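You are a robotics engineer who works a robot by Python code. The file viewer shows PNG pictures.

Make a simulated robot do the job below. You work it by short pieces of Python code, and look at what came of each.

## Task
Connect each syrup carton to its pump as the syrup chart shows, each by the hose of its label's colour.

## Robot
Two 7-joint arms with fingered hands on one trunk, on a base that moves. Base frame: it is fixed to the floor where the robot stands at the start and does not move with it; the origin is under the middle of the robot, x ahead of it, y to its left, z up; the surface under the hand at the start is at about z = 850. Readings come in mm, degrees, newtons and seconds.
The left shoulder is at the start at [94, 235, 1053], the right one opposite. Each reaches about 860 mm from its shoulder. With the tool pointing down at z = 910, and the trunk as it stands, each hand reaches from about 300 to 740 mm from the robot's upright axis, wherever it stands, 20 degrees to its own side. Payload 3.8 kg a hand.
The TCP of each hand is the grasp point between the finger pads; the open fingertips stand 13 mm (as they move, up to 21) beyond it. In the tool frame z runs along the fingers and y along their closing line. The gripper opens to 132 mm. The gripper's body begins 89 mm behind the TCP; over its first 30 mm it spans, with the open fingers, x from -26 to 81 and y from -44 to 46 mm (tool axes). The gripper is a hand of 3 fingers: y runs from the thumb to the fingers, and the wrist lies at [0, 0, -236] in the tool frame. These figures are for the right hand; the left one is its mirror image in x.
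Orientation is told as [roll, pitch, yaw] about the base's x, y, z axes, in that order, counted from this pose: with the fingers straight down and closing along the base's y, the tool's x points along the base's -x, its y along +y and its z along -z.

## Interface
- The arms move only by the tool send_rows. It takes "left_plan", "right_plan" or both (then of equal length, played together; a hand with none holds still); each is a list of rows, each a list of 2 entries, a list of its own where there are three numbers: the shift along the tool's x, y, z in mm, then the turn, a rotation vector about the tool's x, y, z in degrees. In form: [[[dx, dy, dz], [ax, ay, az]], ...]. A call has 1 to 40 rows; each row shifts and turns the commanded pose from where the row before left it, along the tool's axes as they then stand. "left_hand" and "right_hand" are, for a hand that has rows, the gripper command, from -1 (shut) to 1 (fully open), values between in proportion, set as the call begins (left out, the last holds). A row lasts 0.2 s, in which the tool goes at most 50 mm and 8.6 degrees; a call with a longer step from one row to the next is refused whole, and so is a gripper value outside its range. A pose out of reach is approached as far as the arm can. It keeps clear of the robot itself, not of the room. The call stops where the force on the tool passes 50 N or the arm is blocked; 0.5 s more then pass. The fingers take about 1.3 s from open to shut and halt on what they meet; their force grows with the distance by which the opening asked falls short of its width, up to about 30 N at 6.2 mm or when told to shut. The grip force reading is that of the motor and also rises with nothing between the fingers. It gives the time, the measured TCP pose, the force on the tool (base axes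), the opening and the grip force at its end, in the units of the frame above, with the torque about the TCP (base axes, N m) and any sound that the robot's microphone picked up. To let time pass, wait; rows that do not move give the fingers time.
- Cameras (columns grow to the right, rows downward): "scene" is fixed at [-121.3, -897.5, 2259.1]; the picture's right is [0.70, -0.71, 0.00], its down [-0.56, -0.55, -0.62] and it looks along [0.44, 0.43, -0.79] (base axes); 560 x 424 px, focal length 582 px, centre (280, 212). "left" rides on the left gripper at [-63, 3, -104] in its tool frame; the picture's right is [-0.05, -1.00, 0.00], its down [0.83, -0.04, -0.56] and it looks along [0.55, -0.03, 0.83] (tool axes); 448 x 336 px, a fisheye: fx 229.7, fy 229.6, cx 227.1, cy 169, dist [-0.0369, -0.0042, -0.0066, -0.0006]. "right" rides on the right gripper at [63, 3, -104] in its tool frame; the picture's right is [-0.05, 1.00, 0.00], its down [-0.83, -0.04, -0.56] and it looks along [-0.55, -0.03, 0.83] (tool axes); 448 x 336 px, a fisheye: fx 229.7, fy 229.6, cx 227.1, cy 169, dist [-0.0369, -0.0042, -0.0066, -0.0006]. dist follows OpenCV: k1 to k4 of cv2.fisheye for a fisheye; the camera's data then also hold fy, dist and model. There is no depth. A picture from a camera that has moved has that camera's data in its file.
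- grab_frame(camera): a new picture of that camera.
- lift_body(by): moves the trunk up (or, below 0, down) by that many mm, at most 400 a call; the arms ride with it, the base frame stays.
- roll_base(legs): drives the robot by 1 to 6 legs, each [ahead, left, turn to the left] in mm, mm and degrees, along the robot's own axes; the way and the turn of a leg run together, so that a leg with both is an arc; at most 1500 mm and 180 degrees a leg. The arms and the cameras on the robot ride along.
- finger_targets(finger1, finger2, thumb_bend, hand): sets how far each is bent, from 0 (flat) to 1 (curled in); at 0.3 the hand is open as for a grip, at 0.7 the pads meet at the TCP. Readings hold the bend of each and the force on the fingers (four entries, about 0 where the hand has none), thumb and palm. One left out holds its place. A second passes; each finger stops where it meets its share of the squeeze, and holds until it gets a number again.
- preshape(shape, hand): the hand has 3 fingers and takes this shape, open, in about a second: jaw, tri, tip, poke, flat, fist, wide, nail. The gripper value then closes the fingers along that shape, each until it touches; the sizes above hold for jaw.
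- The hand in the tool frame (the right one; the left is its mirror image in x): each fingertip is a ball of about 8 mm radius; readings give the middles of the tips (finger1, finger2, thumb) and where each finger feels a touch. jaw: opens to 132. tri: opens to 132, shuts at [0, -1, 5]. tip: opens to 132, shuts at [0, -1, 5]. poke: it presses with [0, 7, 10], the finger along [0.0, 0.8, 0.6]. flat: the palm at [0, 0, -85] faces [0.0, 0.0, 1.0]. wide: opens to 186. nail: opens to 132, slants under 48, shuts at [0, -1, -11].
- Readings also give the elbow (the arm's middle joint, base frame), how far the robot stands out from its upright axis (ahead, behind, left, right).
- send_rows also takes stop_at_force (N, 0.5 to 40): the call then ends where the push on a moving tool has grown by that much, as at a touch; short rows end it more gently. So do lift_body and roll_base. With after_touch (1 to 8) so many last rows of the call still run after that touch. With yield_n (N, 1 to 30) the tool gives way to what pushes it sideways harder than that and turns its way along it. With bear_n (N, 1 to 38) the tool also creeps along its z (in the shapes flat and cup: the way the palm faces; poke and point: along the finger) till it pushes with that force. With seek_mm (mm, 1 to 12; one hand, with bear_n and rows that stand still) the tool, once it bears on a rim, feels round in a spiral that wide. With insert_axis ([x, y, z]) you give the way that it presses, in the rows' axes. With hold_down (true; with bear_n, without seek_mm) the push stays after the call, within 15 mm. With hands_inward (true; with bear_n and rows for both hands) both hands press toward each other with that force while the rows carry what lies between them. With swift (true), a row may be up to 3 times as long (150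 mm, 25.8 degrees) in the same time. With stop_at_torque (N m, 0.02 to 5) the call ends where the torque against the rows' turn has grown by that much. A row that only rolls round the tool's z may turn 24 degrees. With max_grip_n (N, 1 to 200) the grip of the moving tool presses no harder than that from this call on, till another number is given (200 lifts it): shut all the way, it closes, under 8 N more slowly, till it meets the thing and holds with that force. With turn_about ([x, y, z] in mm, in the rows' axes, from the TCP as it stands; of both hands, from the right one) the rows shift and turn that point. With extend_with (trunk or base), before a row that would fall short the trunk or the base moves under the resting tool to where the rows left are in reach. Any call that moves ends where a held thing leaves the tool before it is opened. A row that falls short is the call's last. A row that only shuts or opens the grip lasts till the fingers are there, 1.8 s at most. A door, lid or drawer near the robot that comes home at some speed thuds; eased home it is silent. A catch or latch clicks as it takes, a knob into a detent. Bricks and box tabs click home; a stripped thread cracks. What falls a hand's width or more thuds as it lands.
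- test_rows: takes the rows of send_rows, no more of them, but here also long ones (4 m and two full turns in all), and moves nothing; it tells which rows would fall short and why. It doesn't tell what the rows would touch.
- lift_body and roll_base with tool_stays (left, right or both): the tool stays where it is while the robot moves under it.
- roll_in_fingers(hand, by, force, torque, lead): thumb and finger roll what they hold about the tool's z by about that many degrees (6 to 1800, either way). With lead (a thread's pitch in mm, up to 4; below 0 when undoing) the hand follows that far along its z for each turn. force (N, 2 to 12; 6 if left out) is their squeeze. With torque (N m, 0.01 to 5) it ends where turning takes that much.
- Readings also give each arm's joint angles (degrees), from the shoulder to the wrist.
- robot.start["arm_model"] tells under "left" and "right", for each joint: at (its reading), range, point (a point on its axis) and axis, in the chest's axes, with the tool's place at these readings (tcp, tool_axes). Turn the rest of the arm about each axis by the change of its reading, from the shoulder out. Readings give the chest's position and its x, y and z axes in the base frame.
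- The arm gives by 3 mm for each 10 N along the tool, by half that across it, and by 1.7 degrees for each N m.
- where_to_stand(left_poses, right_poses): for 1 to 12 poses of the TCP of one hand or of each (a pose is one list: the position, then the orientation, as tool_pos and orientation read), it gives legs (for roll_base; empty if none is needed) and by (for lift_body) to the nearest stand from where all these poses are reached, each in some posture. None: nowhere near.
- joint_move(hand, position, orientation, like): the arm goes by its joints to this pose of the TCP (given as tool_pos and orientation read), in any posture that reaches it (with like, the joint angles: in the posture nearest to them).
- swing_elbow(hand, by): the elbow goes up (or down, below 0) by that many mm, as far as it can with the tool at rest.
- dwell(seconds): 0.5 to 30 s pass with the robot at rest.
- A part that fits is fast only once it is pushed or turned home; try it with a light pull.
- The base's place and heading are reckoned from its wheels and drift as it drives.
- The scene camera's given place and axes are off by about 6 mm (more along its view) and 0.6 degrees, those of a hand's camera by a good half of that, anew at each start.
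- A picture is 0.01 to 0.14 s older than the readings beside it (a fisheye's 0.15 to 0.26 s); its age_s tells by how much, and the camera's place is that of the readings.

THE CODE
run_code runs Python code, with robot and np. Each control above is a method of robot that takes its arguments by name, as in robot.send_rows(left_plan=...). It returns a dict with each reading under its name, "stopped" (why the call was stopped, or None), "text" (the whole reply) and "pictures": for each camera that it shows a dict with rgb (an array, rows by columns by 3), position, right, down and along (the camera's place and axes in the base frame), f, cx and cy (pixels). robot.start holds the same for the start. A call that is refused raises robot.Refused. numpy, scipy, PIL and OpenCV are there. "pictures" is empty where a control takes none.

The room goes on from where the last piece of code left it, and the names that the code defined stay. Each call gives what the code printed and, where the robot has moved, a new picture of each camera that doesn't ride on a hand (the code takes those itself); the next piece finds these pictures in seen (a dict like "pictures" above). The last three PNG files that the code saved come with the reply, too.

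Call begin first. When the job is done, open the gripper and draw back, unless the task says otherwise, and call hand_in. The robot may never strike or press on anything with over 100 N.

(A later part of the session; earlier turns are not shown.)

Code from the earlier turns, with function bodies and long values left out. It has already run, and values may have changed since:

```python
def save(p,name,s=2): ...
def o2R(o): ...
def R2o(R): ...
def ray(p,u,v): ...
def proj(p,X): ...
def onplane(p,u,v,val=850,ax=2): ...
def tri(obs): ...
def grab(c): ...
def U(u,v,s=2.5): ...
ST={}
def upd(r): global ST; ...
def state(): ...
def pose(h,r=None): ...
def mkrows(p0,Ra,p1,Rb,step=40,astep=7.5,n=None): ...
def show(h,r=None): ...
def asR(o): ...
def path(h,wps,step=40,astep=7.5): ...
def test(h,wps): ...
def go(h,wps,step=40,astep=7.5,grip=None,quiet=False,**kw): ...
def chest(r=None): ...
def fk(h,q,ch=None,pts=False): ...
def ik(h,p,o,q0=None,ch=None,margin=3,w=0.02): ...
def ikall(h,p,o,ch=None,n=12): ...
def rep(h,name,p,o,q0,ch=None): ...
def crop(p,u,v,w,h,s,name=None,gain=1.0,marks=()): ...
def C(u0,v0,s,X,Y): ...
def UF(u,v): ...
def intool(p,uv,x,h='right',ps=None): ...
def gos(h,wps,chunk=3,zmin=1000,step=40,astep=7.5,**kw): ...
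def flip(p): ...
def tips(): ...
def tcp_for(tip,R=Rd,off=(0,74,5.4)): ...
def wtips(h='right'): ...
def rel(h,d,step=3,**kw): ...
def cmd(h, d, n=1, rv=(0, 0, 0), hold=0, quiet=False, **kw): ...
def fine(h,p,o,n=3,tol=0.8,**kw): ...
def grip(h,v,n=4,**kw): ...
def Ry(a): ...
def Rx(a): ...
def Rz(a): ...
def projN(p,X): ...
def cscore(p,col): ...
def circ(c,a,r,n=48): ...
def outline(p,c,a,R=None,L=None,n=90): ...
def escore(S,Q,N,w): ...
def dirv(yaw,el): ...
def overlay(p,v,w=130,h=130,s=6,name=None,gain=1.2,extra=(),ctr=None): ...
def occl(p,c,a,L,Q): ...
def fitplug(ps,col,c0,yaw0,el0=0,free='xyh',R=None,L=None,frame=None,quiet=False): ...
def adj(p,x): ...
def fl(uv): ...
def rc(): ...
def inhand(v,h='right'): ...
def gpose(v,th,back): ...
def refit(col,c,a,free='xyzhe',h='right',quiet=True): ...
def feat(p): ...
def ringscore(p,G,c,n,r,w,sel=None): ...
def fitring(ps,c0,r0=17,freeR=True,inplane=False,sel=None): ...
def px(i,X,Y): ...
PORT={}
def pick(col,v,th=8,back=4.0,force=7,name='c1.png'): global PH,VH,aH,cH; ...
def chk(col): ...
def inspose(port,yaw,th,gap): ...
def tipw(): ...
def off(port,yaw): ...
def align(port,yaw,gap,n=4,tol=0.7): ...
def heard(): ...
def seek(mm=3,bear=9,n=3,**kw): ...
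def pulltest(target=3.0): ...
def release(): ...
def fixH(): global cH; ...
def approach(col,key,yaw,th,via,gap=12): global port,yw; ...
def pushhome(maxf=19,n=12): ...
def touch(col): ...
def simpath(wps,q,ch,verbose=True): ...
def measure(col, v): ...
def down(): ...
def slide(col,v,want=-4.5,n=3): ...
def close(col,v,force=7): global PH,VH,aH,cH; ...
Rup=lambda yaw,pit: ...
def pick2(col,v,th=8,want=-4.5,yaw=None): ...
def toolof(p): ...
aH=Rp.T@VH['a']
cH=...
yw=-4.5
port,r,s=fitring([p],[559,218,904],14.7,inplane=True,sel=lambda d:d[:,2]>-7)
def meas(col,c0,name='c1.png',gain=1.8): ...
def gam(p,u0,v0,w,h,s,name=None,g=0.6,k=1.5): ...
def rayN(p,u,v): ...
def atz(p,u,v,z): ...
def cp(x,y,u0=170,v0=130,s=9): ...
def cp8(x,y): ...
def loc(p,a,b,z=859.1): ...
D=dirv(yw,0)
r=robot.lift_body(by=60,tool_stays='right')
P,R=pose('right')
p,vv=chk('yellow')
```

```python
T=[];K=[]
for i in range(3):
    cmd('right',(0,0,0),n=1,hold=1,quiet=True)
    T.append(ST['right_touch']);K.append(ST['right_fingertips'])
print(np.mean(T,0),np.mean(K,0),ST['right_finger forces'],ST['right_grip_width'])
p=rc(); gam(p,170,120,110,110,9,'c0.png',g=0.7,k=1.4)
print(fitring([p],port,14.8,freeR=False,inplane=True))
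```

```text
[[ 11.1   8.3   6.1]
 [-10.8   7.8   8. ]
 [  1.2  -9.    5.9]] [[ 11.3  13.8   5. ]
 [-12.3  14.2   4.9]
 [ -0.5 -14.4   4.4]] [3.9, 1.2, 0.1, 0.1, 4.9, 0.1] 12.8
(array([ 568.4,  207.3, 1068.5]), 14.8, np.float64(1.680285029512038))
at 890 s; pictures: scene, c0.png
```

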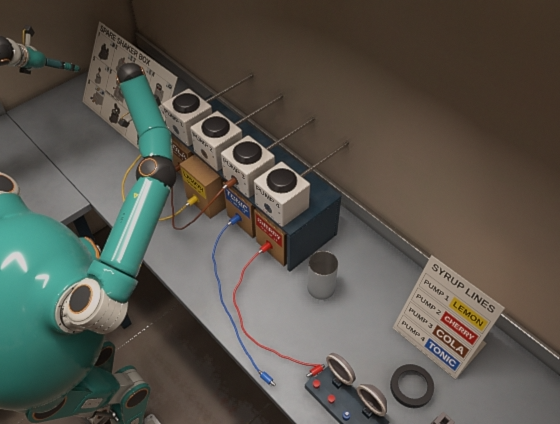

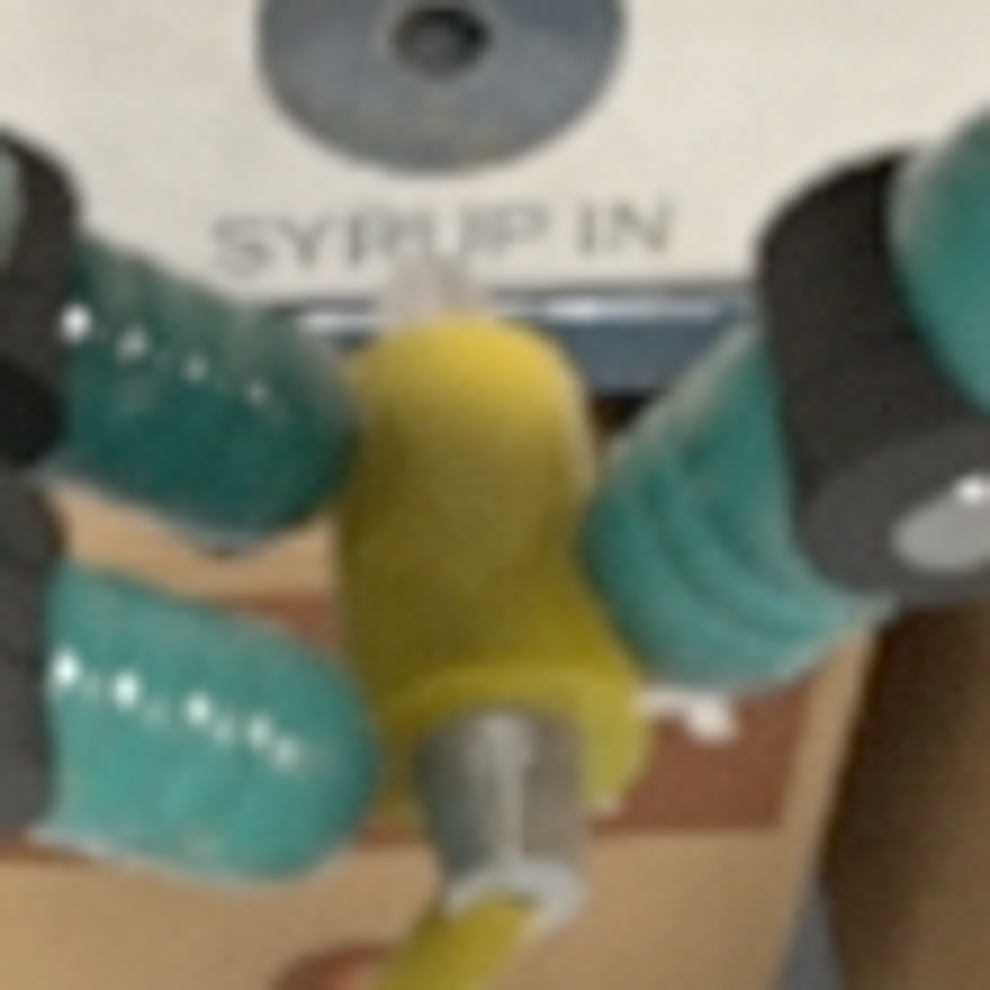

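```python
P,R=pose('right')
cW=P+R@cH; aW=R@aH
print('model',cW,aW)
def atx(p,u,v,X,n):
    d=rayN(p,u,v); o=np.array(p['position'],float)
    return o+d*((X-o)@n)/(d@n)
n=np.array([aW[0],aW[1],0]); n/=np.linalg.norm(n)
for dx in (0,-1,-2):
    F=atx(p,*cp(465,317,170,120,9),cW+n*(15+dx),n); B=atx(p,*cp(500,668,170,120,9),cW+n*(-15+dx),n); T=atx(p,*cp(430,258,170,120,9),cW+n*(29+dx),n)
    print(dx,'front top',F,'rear top',B,'pin tip top',T,'pitch',np.degrees(np.arctan2(F[2]-B[2],30)))
for fr in ('yzhe','xyzhe'):
    w=fitplug(p,'yellow',cW,np.degrees(np.arctan2(aW[1],aW[0])),el0=-3,free=fr)
overlay(p,w,130,130,7,'c0.png')
```

```text
model [ 515.4  209.6 1069.2] [ 1. -0.  0.]
0 front top [ 530.5  209.8 1074.1] rear top [ 500.5  211.5 1076.2] pin tip top [ 544.5  210.7 1066.4] pitch -4.050364155843049
-1 front top [ 529.5  210.  1075.1] rear top [ 499.5  211.7 1077.6] pin tip top [ 543.5  210.8 1067.4] pitch -4.842897217669534
-2 front top [ 528.5  210.1 1076.1] rear top [ 498.5  211.8 1079. ] pin tip top [ 542.5  210.9 1068.3] pitch -5.633577104577883
fit yellow [ 515.4  210.8 1065.1] yaw -0.8 el 2.2 R 8.55 L 30.0 score 1.29
fit yellow [ 522.8  209.8 1059. ] yaw -3.1 el -6.6 R 8.55 L 30.0 score 1.23
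crop origin 158 116 scale 7
at 890 s; pictures: c0.png
```

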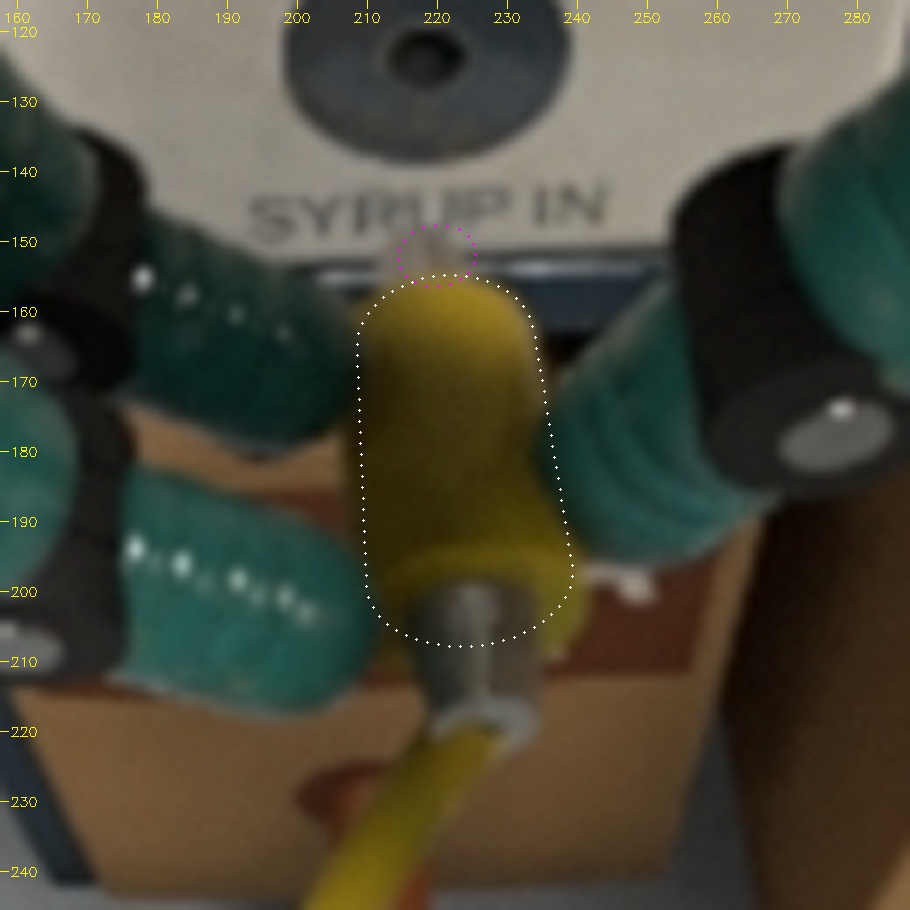

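```python
P,R=pose('right')
cW2=np.array([514.9,210.7,1067.0]); aW2=dirv(-2.5,-5.5)
cH=R.T@(cW2-P); aH=R.T@aW2; print(cH,aH)
PH=p; VH=dict(x=cW2[0],y=cW2[1],z=cW2[2],h=-2.5,e=-5.5,R=8.55,L=30.0,c=cW2,a=aW2)
overlay(p,VH,130,130,7,'c0.png')
port=np.array([568.4,206.8,1068.0]); PORT['p1']=port.copy()
q=inspose(port,yw,13.5,14); print(q)
```

```text
[-3.1  1.1  9. ] [-1.   0.   0.2]
crop origin 158 118 scale 7
(array([ 520.3,  208. , 1076.2]), array([[-1. ,  0.1,  0.2],
       [ 0.1,  1. , -0. ],
       [-0.2,  0. , -1. ]]))
at 890 s; pictures: c0.png
```

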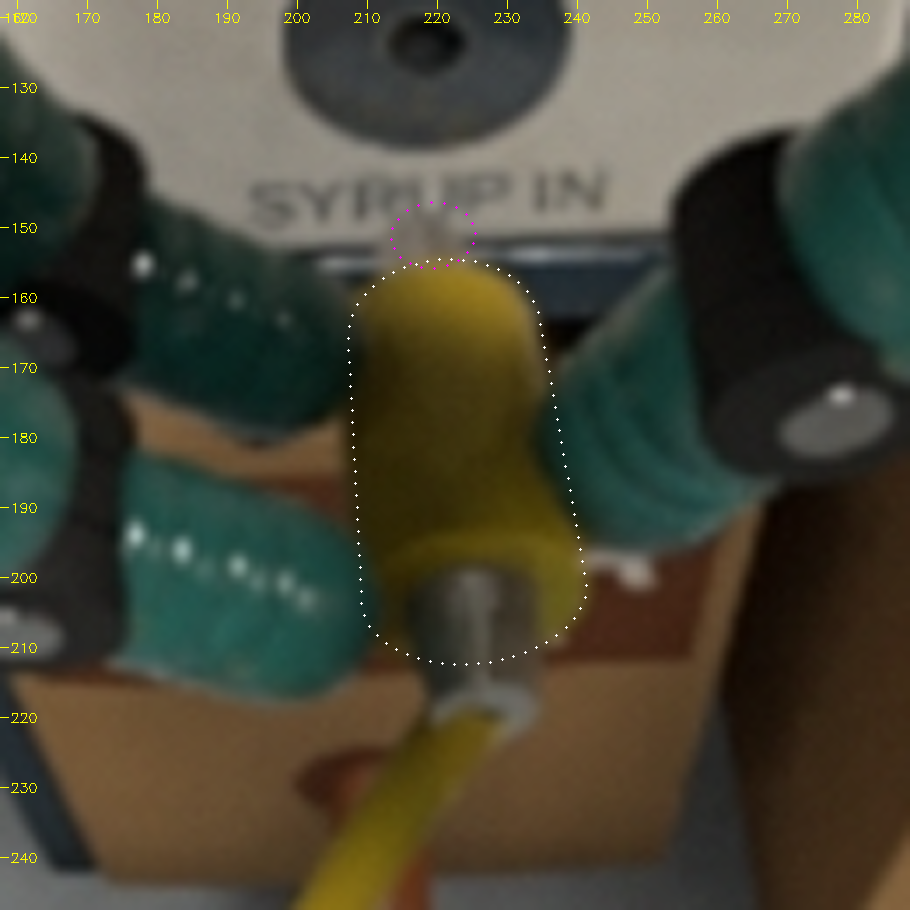

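```python
aW2=dirv(-1.5,-5.5); aH=R.T@aW2; VH.update(h=-1.5,a=aW2)
q=inspose(port,yw,13.5,14)
gos('right',[(q[0]-D*6,q[1]),q],zmin=1000,step=4,astep=2,chunk=4,stop_at_force=4)
p,vv=chk('yellow')
rr=fitring([p],port,14.8,freeR=False,inplane=True,sel=lambda d:d[:,2]>-7); print(rr, off(port,yw), off(rr[0],yw))
gam(p,170,110,110,110,9,'c0.png',g=0.7,k=1.4)
```

```text
right t 892.3 pos [520.2, 207.8, 1074.4] ori [0.2, -13.5, -3.4] F [-0.2, 0.3, -0.8] M [0.02, 0.01, 0.01] w 12.8 gf 7.3 J [137.0, 15.9, -77.1, 55.9, 98.2, -94.5, -17.3] elb [341.5, -56.6, 1250.8]  
   plug pixel shift [-0.2  0.9] w 12.8 score 1.24
(array([ 568.4,  206.2, 1067. ]), 14.8, np.float64(1.686420169258081)) [-14.1   0.4  -1.8] [-14.1   1.1  -0.7]
at 892 s; pictures: scene, c0.png
```

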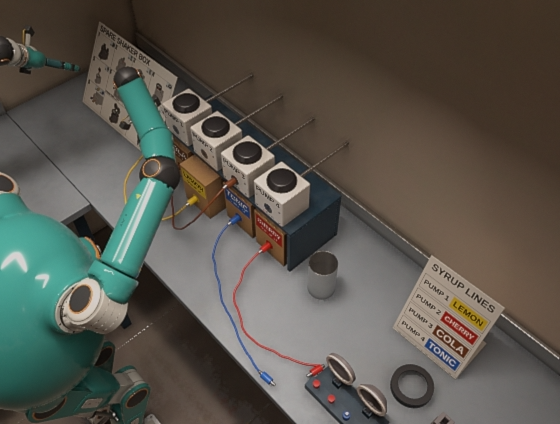

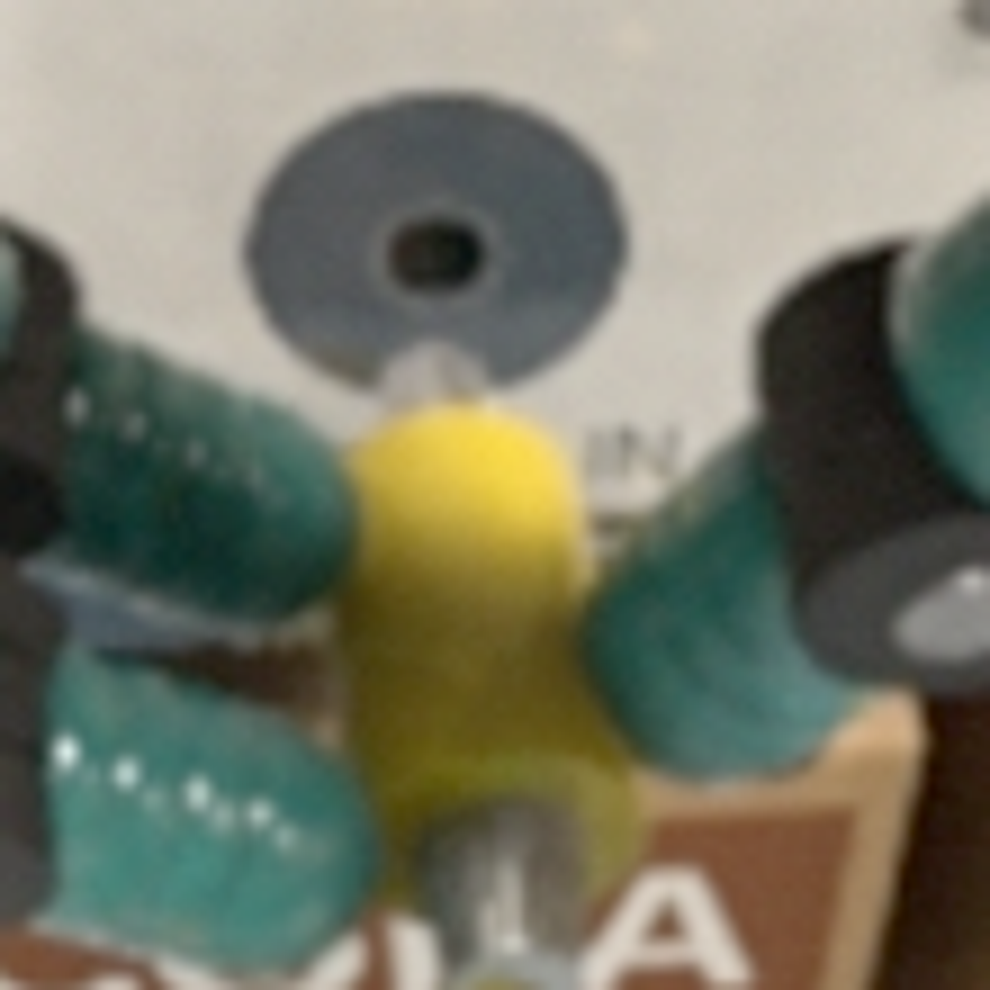

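```python
port=np.array([568.4,206.4,1067.6])
touch('yellow')
print(ST['right_wrist_force'],ST['right_touch'],ST['right_finger forces'])
p=rc(); gam(p,170,110,110,110,9,'c0.png',g=0.7,k=1.4)
```

```text
off [-5.   0.4 -0.4]
touch off [ 6.2 -0.7  1.6] True
   plug pixel shift [0.1 2.2] w 12.7 score 1.34
ring now [ 568.4  206.4 1069.4] off to it [ 6.2 -0.8 -0.2]
crop origin 157 100 scale 6
[-0.4, 0.2, -0.4] [[10.7, 7.0, 4.4], [-11.1, 7.0, 8.2], [0.9, -9.3, 6.1]] [4.0, 1.5, 0.0, 0.0, 5.0, 0.0]
at 896 s; pictures: scene, c1.png, c0.png
```

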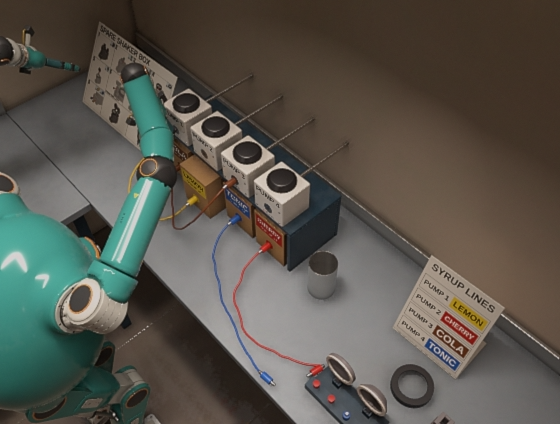

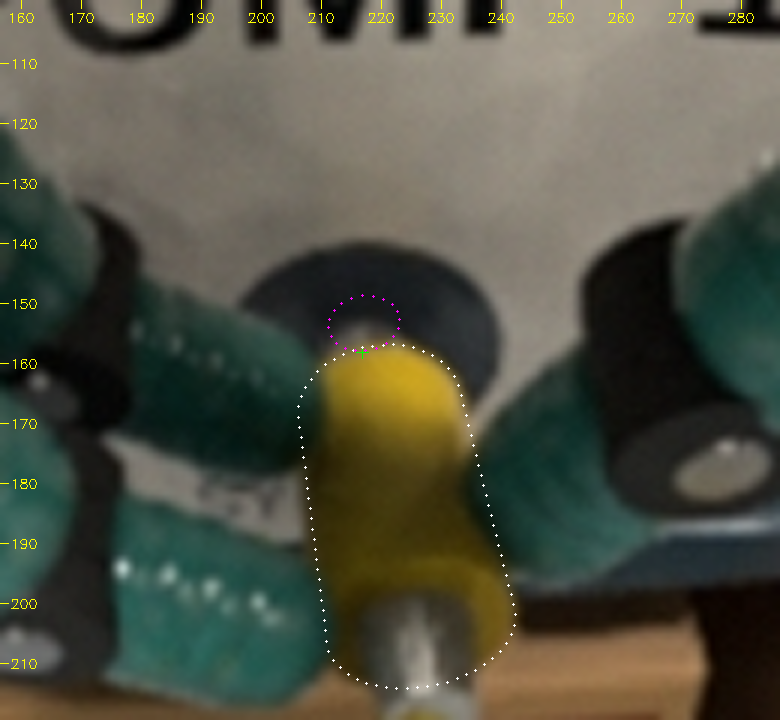

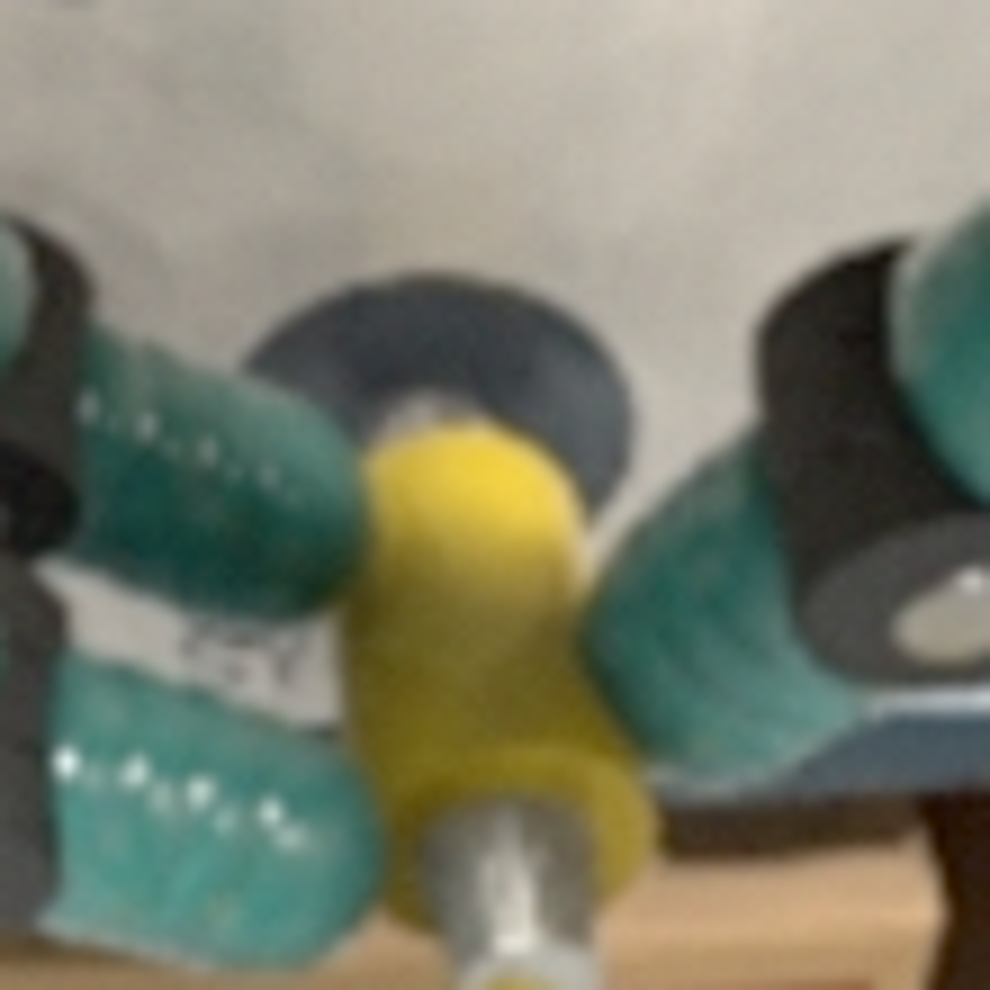

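```python
P,R=pose('right'); cW=P+R@cH; print(cW,R@aH)
n=dirv(yw,0)
def c9(x,y): return cp(x,y,170,110,9)
for dx in (0,-1,-2):
    F=atx(p,*c9(465,420),cW+n*(15+dx),n); B=atx(p,*c9(510,748),cW+n*(-15+dx),n)
    print(dx,'front top',F,'rear top',B,'pitch',np.degrees(np.arctan2(F[2]-B[2],30)),'yaw',np.degrees(np.arctan2(F[1]-B[1],F[0]-B[0])))
print('ring top',atx(p,*c9(435,272),port,n),'ring right',atx(p,*c9(636,425),port,n))
```

```text
[ 545.6  205.8 1069.3] [ 1. -0. -0.]
0 front top [ 560.5  204.4 1077.5] rear top [ 530.5  205.2 1078.4] pitch -1.6336190512394217 yaw -1.5341213021701752
-1 front top [ 559.5  204.5 1078.4] rear top [ 529.5  205.4 1079.6] pitch -2.2427375778753365 yaw -1.5883671998028346
-2 front top [ 558.5  204.6 1079.2] rear top [ 528.5  205.5 1080.7] pitch -2.851349334537461 yaw -1.6426165259935843
ring top [ 568.3  205.5 1084.3] ring right [ 567.5  191.2 1069.8]
at 896 s; pictures: none, as the robot has not moved
```

```python
snap=pushhome(maxf=17,n=4)
print(snap, ST['right_tool_pos'],ST['right_touch'],ST['right_grip_width'])
p=rc(); gam(p,170,110,110,110,9,'c0.png',g=0.7,k=1.4)
```

```text
off [ 6.7 -0.9  1.5] F [-2.9 -0.1 -0. ] ori [0.2, -13.5, -3.4] fing [6.0, 2.9, 0.0, 0.0, 8.5] 
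  off [ 6.2 -0.3  1.9] F [-4.6 -0.1  0.7] ori [0.2, -13.5, -3.4] fing [6.1, 3.0, 0.0, 0.0, 9.1] 
  off [ 8.4 -0.2  2. ] F [-6.2 -0.   1.5] ori [0.2, -13.4, -3.3] fing [9.3, 5.5, 0.0, 0.0, 14.3] 
  off [10.8  0.2  2.1] F [-5.9 -0.5  0. ] ori [0.1, -13.4, -3.3] fing [9.1, 4.8, 0.0, 0.0, 14.2] 
False [545.0, 205.6, 1077.9] [[11.3, 8.2, 6.1], [-10.3, 6.7, 8.4], [1.1, -8.5, 6.6]] 10.9
at 902 s; pictures: scene, c0.png
```

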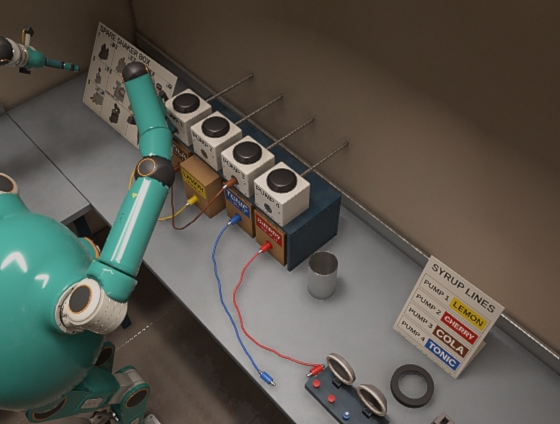

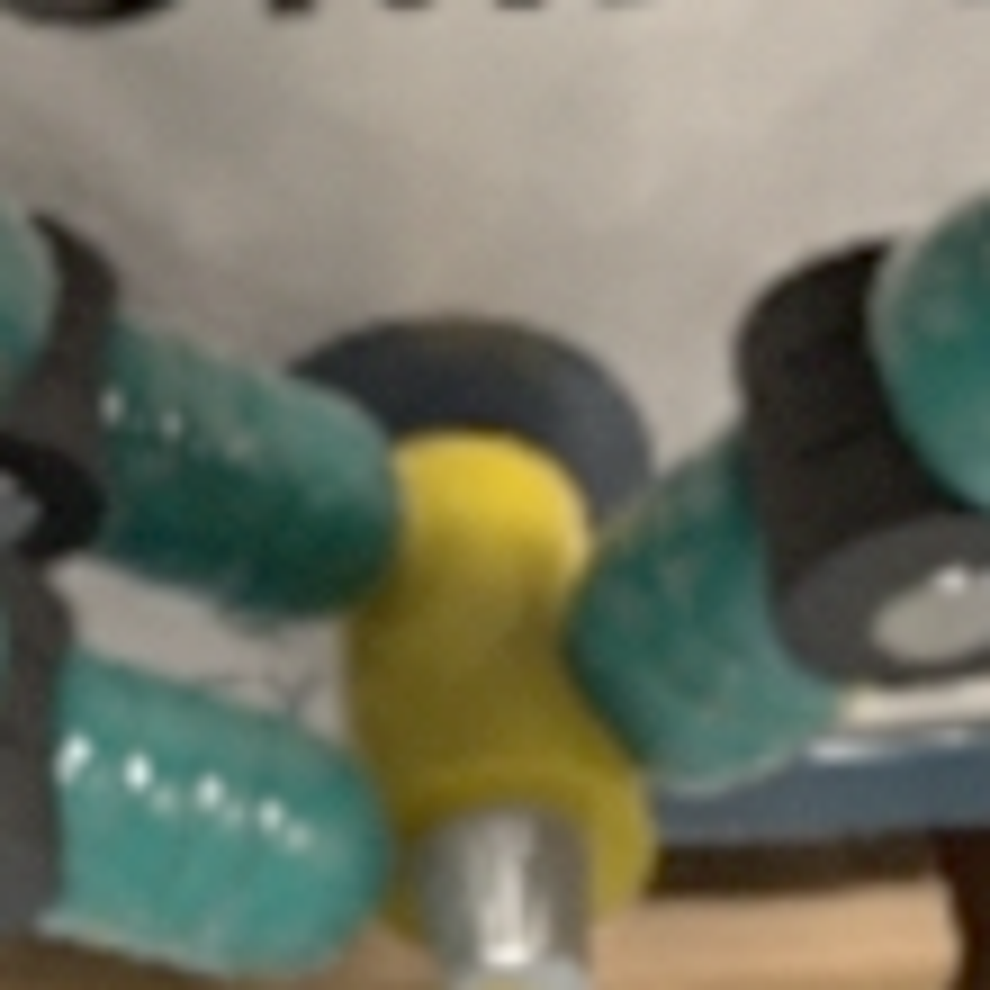

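```python
def push2(n=5,maxf=17,dz=0):
    for i in range(n):
        cmd('right',dirv(yw,0)*2+[0,0,dz if i<2 else 0],n=2,hold=3,stop_at_force=10,quiet=True)
        F=np.array(ST.get('right_mean force') or ST['right_wrist_force'])
        print('  off',off(port,yw),'F',F,'fing',ST['right_finger forces'][:5],'w',ST['right_grip_width'],ST['stopped'] or ''); heard()
        if 'snap' in ST['text']: return True
        if -F@dirv(yw,0)>maxf: return False
    return False
snap=push2(6,16,-0.8)
print(snap)
p=rc(); gam(p,170,110,110,110,9,'c0.png',g=0.7,k=1.4)
```

```text
off [11.2  0.4  2.2] F [-9.8 -0.5  1.1] fing [9.7, 4.9, 0.0, 0.0, 15.0] w 10.9 
  off [11.3  1.2  1. ] F [-13.    0.    1.9] fing [10.4, 6.0, 0.0, 0.0, 16.2] w 11.7 
  off [12.5  1.   1.1] F [-13.6  -0.1   2.6] fing [9.4, 5.0, 0.0, 0.0, 15.9] w 10.9 
  off [15.9  0.4  1.9] F [-8.2  1.9  5.4] fing [5.4, 2.0, 0.0, 0.1, 6.5] w 9.1 
  off [16.2  0.8  2.1] F [-9.8  1.2  5. ] fing [3.6, 5.6, 0.0, 0.0, 5.2] w 8.3 
  off [16.3  0.7  2.1] F [-13.1   2.4   2.6] fing [3.7, 9.7, 0.0, 0.0, 4.0] w 8.3 
False
at 909 s; pictures: scene, c0.png
```

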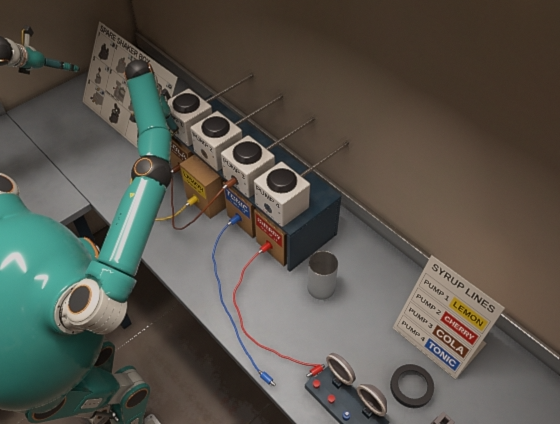

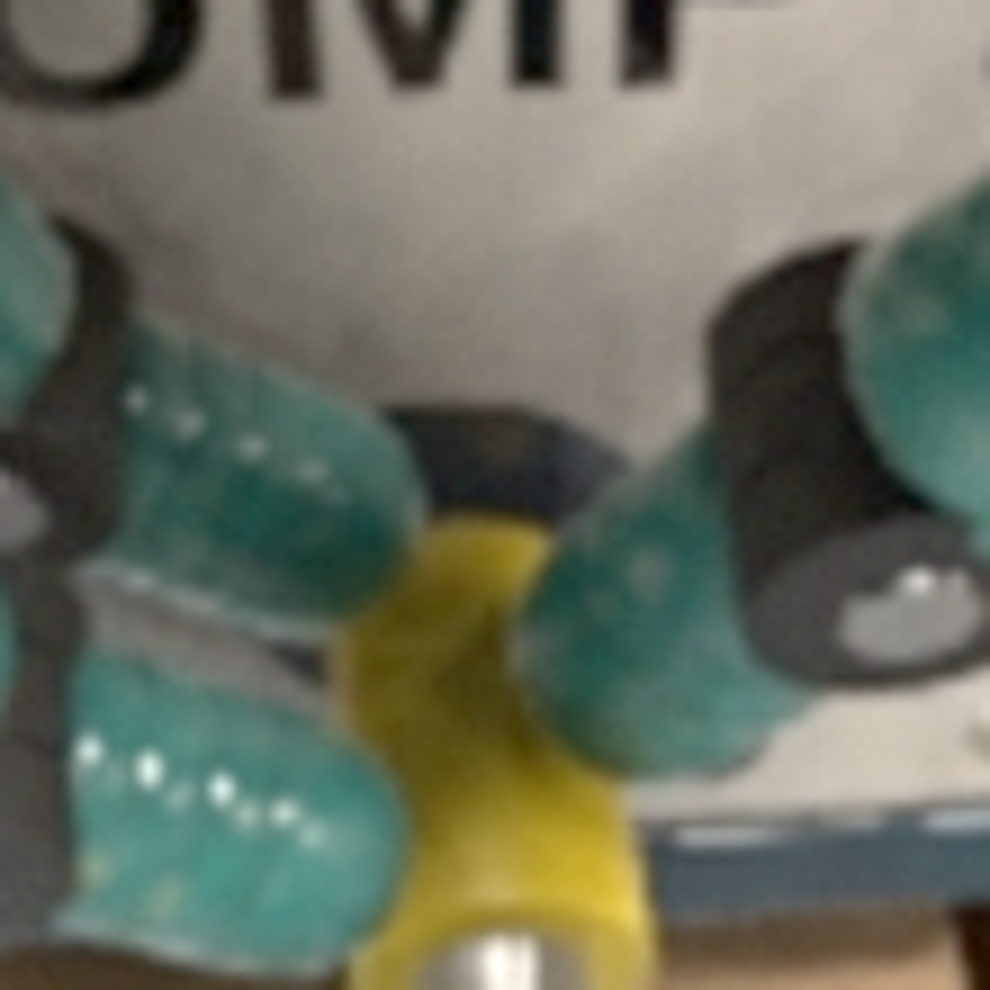

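```python
cmd('right',-D*4,n=2,hold=2)
grip('right',-0.55,6); heard()
cmd('right',-D*10,n=4,hold=3)
p=rc(); gam(p,160,110,130,130,8,'c0.png',g=0.7,k=1.3)
rr=fitring([p],port,14.8,freeR=False,inplane=True,sel=lambda d:d[:,2]>-7); print(rr)
w=fitplug(p,'yellow',np.array([548,207,rr[0][2]]),yw,free='xyh'); overlay(p,w,130,130,7,'c1.png')
print(wtips())
```

```text
right t 909.7 pos [550.5, 205.7, 1077.9] ori [0.2, -13.4, -3.3] F [-8.9, 0.6, 4.5] M [-0.03, 0.05, 0.0] w 8.3 gf 4.9 J [136.8, 11.6, -76.8, 42.6, 96.6, -95.2, -26.7] elb [335.2, -36.0, 1240.8]  
   mean F [-7.59, 1.06, 4.86] fing [3.6, 5.1, 0.0, 0.0, 4.9, 0.1] 
right t 913.4 pos [550.6, 206.9, 1080.5] ori [0.2, -13.4, -3.2] F [-0.4, -0.1, 0.1] M [-0.03, -0.01, 0.02] w 28.9 gf 0.0 J [137.0, 11.7, -76.5, 43.0, 96.5, -95.4, -26.3] elb [336.3, -35.1, 1242.3]  
   tips [[11.3, 21.8, 5.1], [-12.3, 20.6, 5.7], [-0.4, -24.1, 3.3]] [0.1, 0.5, 0.0, 0.0, 0.0, 0.0]
right t 914.9 pos [545.5, 205.6, 1075.7] ori [0.2, -13.4, -3.3] F [-0.3, -0.2, -0.3] M [-0.05, 0.0, -0.02] w 30.7 gf 0.1 J [136.3, 13.1, -76.3, 46.7, 96.3, -95.1, -24.1] elb [341.6, -44.7, 1241.9]  
   mean F [-0.3, 0.41, 0.15] fing [0.1, 0.0, 0.0, 0.1, 0.0, 0.0] 
(array([ 568.4,  206.2, 1069.2]), 14.8, np.float64(1.1649626037481706))
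fit yellow [ 549.7  206.8 1069.2] yaw -2.7 el 0.0 R 8.55 L 30.0 score 1.63
crop origin 156 119 scale 7
[[ 536.9  227.9 1068.2]
 [ 559.7  227.5 1073.8]
 [ 545.3  181.5 1072.5]]
at 915 s; pictures: scene, c0.png, c1.png
```

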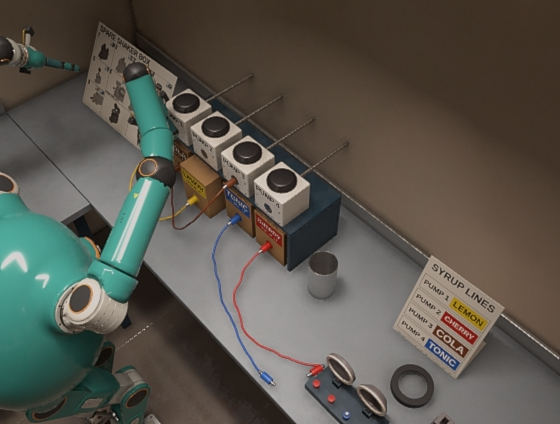

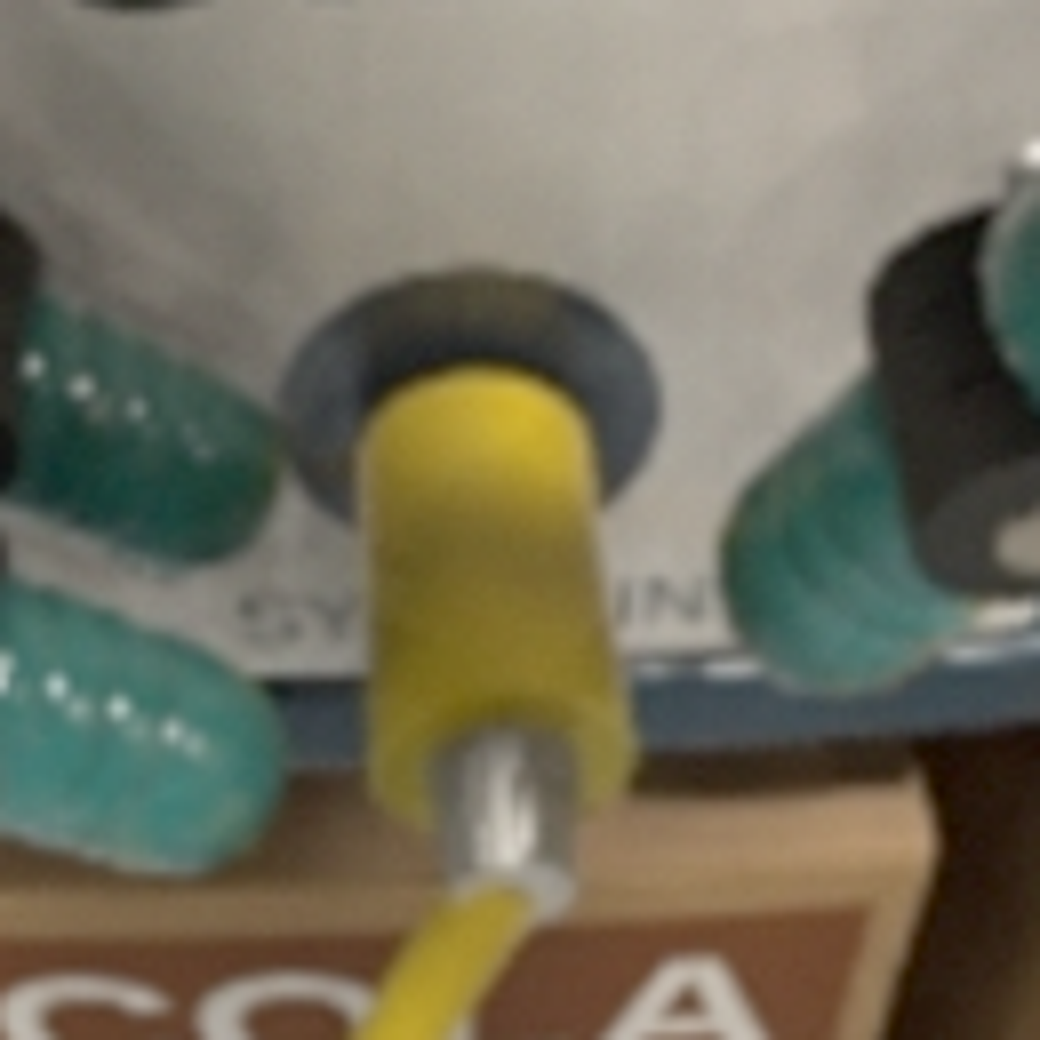

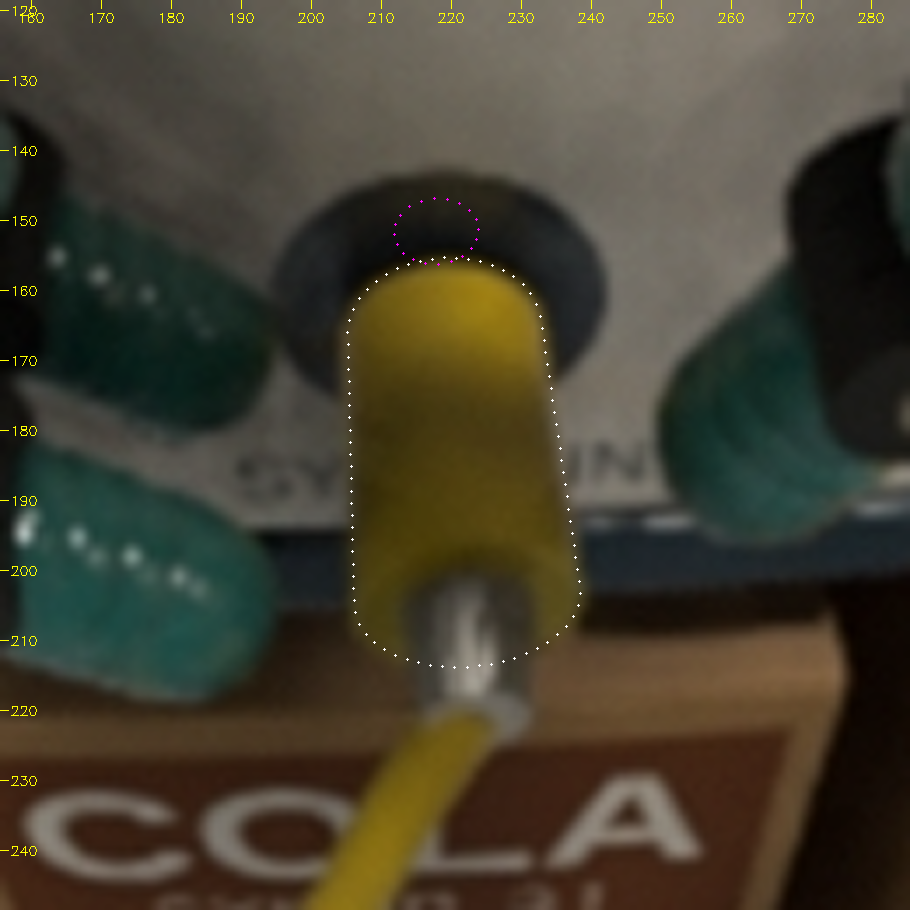

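```python
def regrip(col,w,th=8,want=(-5.5,0.3,4.0)):
    global cH,aH,PH,VH
    R2=o2R([0,-th,yw]); P2=w['c']-R2@np.array(want)
    fine('right',P2-dirv(yw,0)*2,[0,-th,yw],n=1,step=2,astep=2,stop_at_force=3)
    for i in range(3):
        p=rc(); w=fitplug(p,col,w['c'],yw,free='xyh',quiet=True)
        P,R=pose('right'); e=R.T@(w['c']-P)-np.array(want); print('  in tool',R.T@(w['c']-P))
        if np.abs(e).max()<0.9: break
        cmd('right',R@e,n=2,hold=2,quiet=True,stop_at_force=3)
    cmd('right',(0,0,0),n=1,hold=9,max_grip_n=7,right_hand=-1)
    p=rc(); w=fitplug(p,col,w['c'],yw,free='xyh',quiet=True)
    P,R=pose('right'); cH=R.T@(w['c']-P); aH=R.T@w['a']; PH=p; VH=w
    print('cH',cH,'aH',aH,'w',ST['right_grip_width'],ST['right_touch'])
    overlay(p,w,130,130,7,'c1.png')
    return w
port=np.array([568.4,206.2,1069.2])
w=regrip('yellow',w); print(off(port,yw))
```

```text
right t 916.0 pos [540.3, 205.8, 1072.6] ori [-0.1, -8.1, -3.6] F [0.6, 0.6, 0.2] M [-0.01, -0.01, 0.02] w 30.7 gf 0.0 J [136.4, 9.4, -75.0, 37.6, 98.6, -98.7, -28.7] elb [333.8, -25.9, 1234.1]  
  in tool [-6.6  1.7  4.3]
  in tool [-7.3  0.6  3.4]
  in tool [-6.9 -0.1  5.3]
right t 921.8 pos [545.9, 207.6, 1072.4] ori [-0.2, -8.2, -3.6] F [0.2, -0.1, 0.2] M [0.01, -0.02, 0.01] w 13.3 gf 7.2 J [136.5, 7.8, -75.1, 33.8, 98.1, -98.7, -30.9] elb [332.2, -14.6, 1233.8]  
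   mean F [0.04, -0.05, 0.47] fing [2.5, 3.6, 0.1, 0.0, 6.2, 0.0] 
cH [-3.4  0.2  3.7] aH [-1.   0.   0.1] w 13.3 [[11.3, 8.1, 6.2], [-11.3, 7.9, 7.1], [0.1, -10.0, 6.6]]
crop origin 158 114 scale 7
[10.4  0.4  0. ]
at 922 s; pictures: scene, c1.png
```

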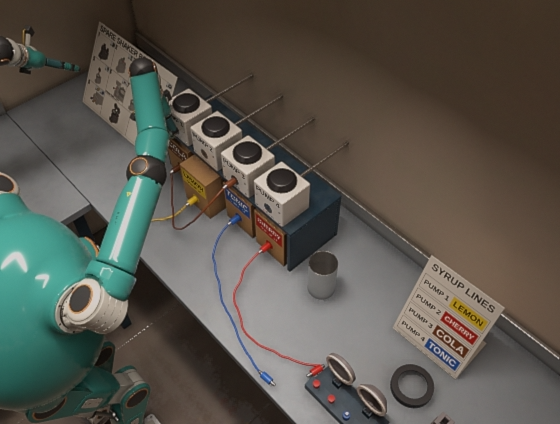

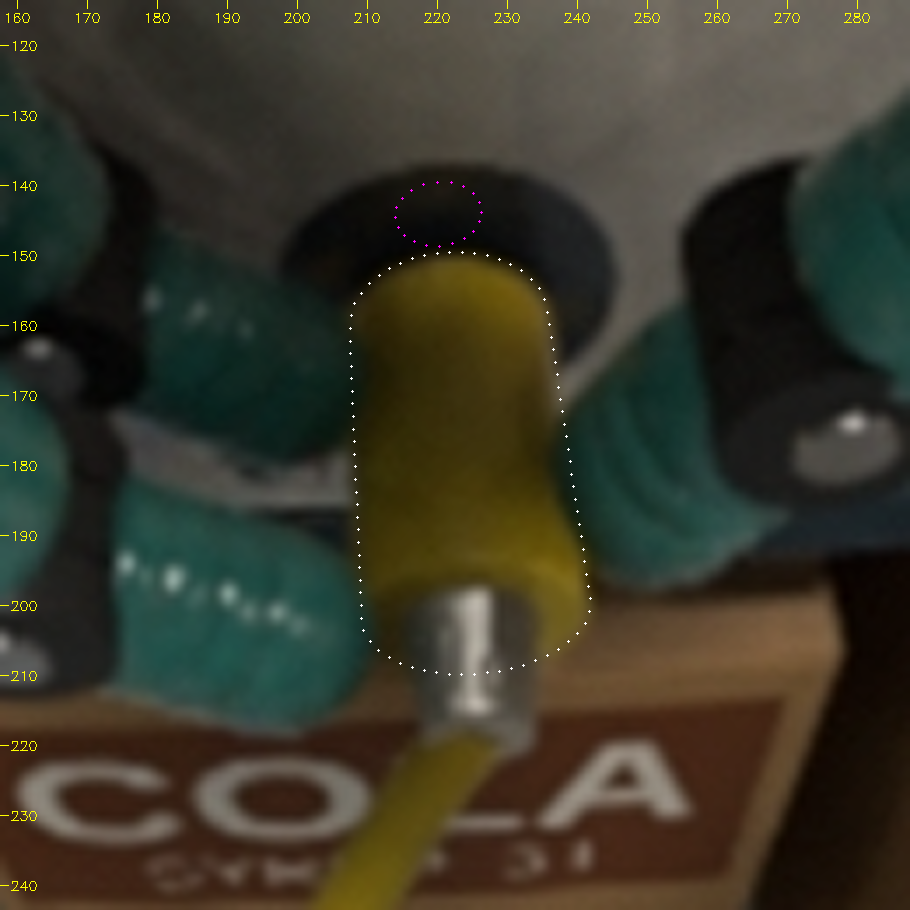

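```python
grip('right',-0.65,4)
for i in range(5):
    cmd('right',-D*1.5,n=2,hold=2,quiet=True)
    p=rc(); w=fitplug(p,'yellow',w['c'],yw,free='xyh',quiet=True)
    P,R=pose('right'); e=R.T@(w['c']-P); print(P,'in tool',e)
    if e[0]<-5.3: break
cmd('right',(0,0,0),n=1,hold=9,max_grip_n=7,right_hand=-1)
p=rc(); w=fitplug(p,'yellow',w['c'],yw,free='xyh',quiet=True)
P,R=pose('right'); cH=R.T@(w['c']-P); aH=R.T@w['a']; PH=p; VH=w
print('cH',cH,'aH',aH,'w',ST['right_grip_width'],ST['right_touch'])
overlay(p,w,130,130,7,'c1.png')
```

```text
right t 923.4 pos [545.9, 207.7, 1072.1] ori [-0.2, -8.1, -3.6] F [-0.4, -0.4, -0.3] M [-0.02, -0.02, 0.02] w 22.8 gf 0.0 J [136.5, 7.8, -75.2, 33.8, 98.1, -98.7, -30.9] elb [329.9, -15.8, 1230.9]  
   tips [[12.4, 18.9, 5.5], [-12.0, 19.0, 5.5], [0.0, -19.3, 3.8]] [0.1, 0.0, 0.0, 0.1, 0.0, 0.1]
[ 544.2  207.8 1070.8] in tool [-1.8 -0.9  1.8]
[ 543.   207.7 1073. ] in tool [-5.4  0.1  4.6]
right t 927.8 pos [542.8, 207.7, 1072.9] ori [-0.2, -8.1, -3.6] F [-1.0, -0.6, -1.0] M [0.01, 0.02, 0.0] w 13.2 gf 7.1 J [136.3, 8.7, -74.9, 36.2, 98.2, -98.7, -29.4] elb [331.3, -20.3, 1234.7]  
   mean F [-0.6, -0.3, 0.13] fing [2.7, 2.7, 0.0, 0.0, 6.1, 0.1] 
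cH [-5.7  0.9  4.5] aH [-1.  -0.   0.1] w 13.2 [[5.8, 9.1, 6.1], [-11.1, 8.1, 7.2], [0.8, -8.0, 5.4]]
crop origin 156 108 scale 7
at 928 s; pictures: scene, c1.png
```

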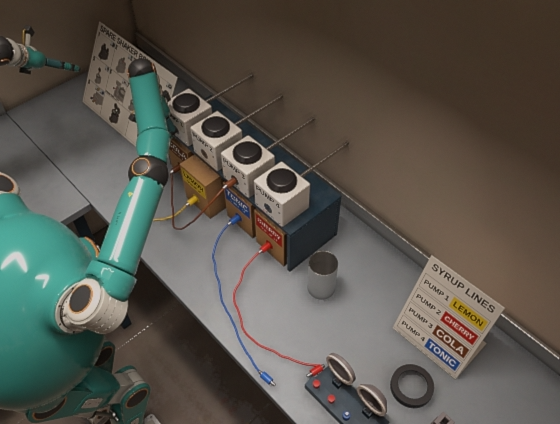

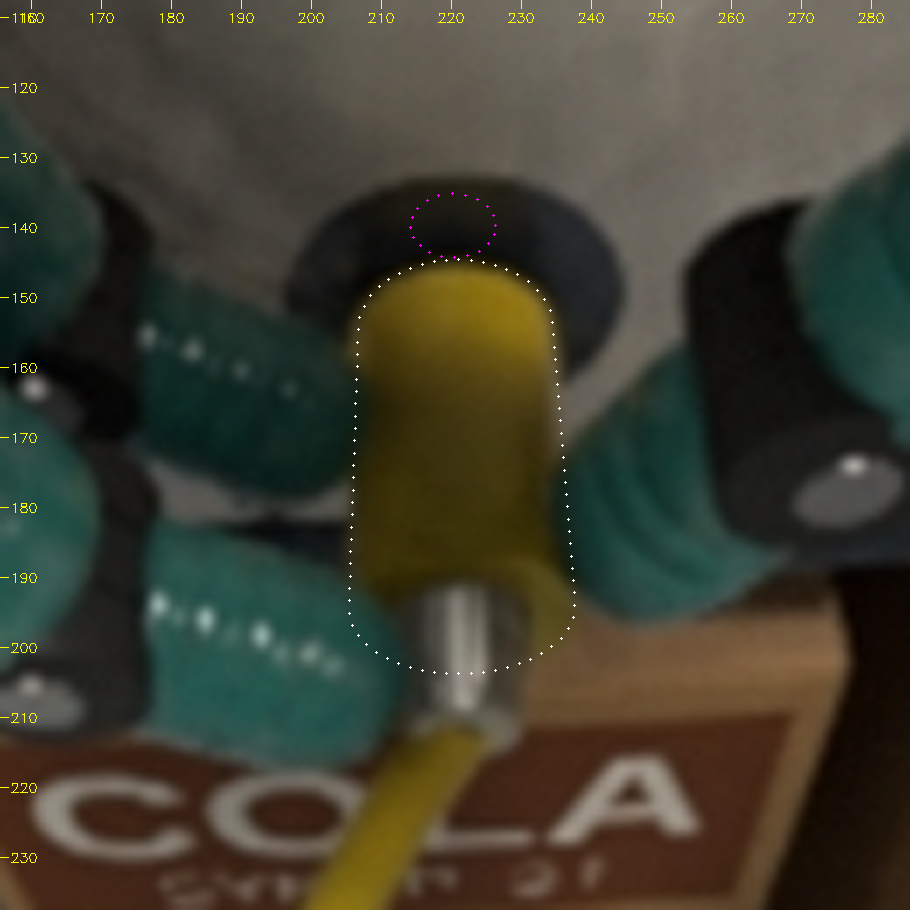

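```python
snap=pushhome(maxf=18,n=8)
print(snap, ST['right_tool_pos'],ST['right_touch'],ST['right_grip_width'])
p=rc(); gam(p,170,110,110,110,9,'c0.png',g=0.7,k=1.6)
```

```text
off [ 9.6 -0.2  0.4] F [-2.9 -0.6 -0.2] ori [-0.1, -8.2, -3.5] fing [4.4, 4.3, 0.0, 0.0, 9.2] 
  off [10.2  0.3 -0. ] F [-8.7 -2.   0.9] ori [-0.3, -7.9, -3.5] fing [6.1, 4.5, 0.1, 0.0, 11.4] 
  off [10.7  1.   0.1] F [-12.9  -1.7   0.5] ori [-0.3, -7.7, -3.3] fing [10.6, 6.5, 0.0, 0.0, 17.1] 
  off [11.2  1.4  0.3] F [-16.4  -2.8   0.2] ori [-0.3, -7.6, -3.2] fing [11.5, 6.3, 0.0, 0.0, 18.3] 
  off [14.  -0.5 -1.4] F [-15.4  -1.    0.3] ori [-0.3, -7.6, -3.2] fing [11.7, 6.5, 0.0, 0.1, 17.0] 
['heard: snap']
True [547.2, 207.0, 1071.8] [[7.3, 9.1, 6.0], [-10.6, 7.5, 6.2], [-0.2, -8.7, 6.2]] 11.8
at 935 s; pictures: scene, c0.png
```

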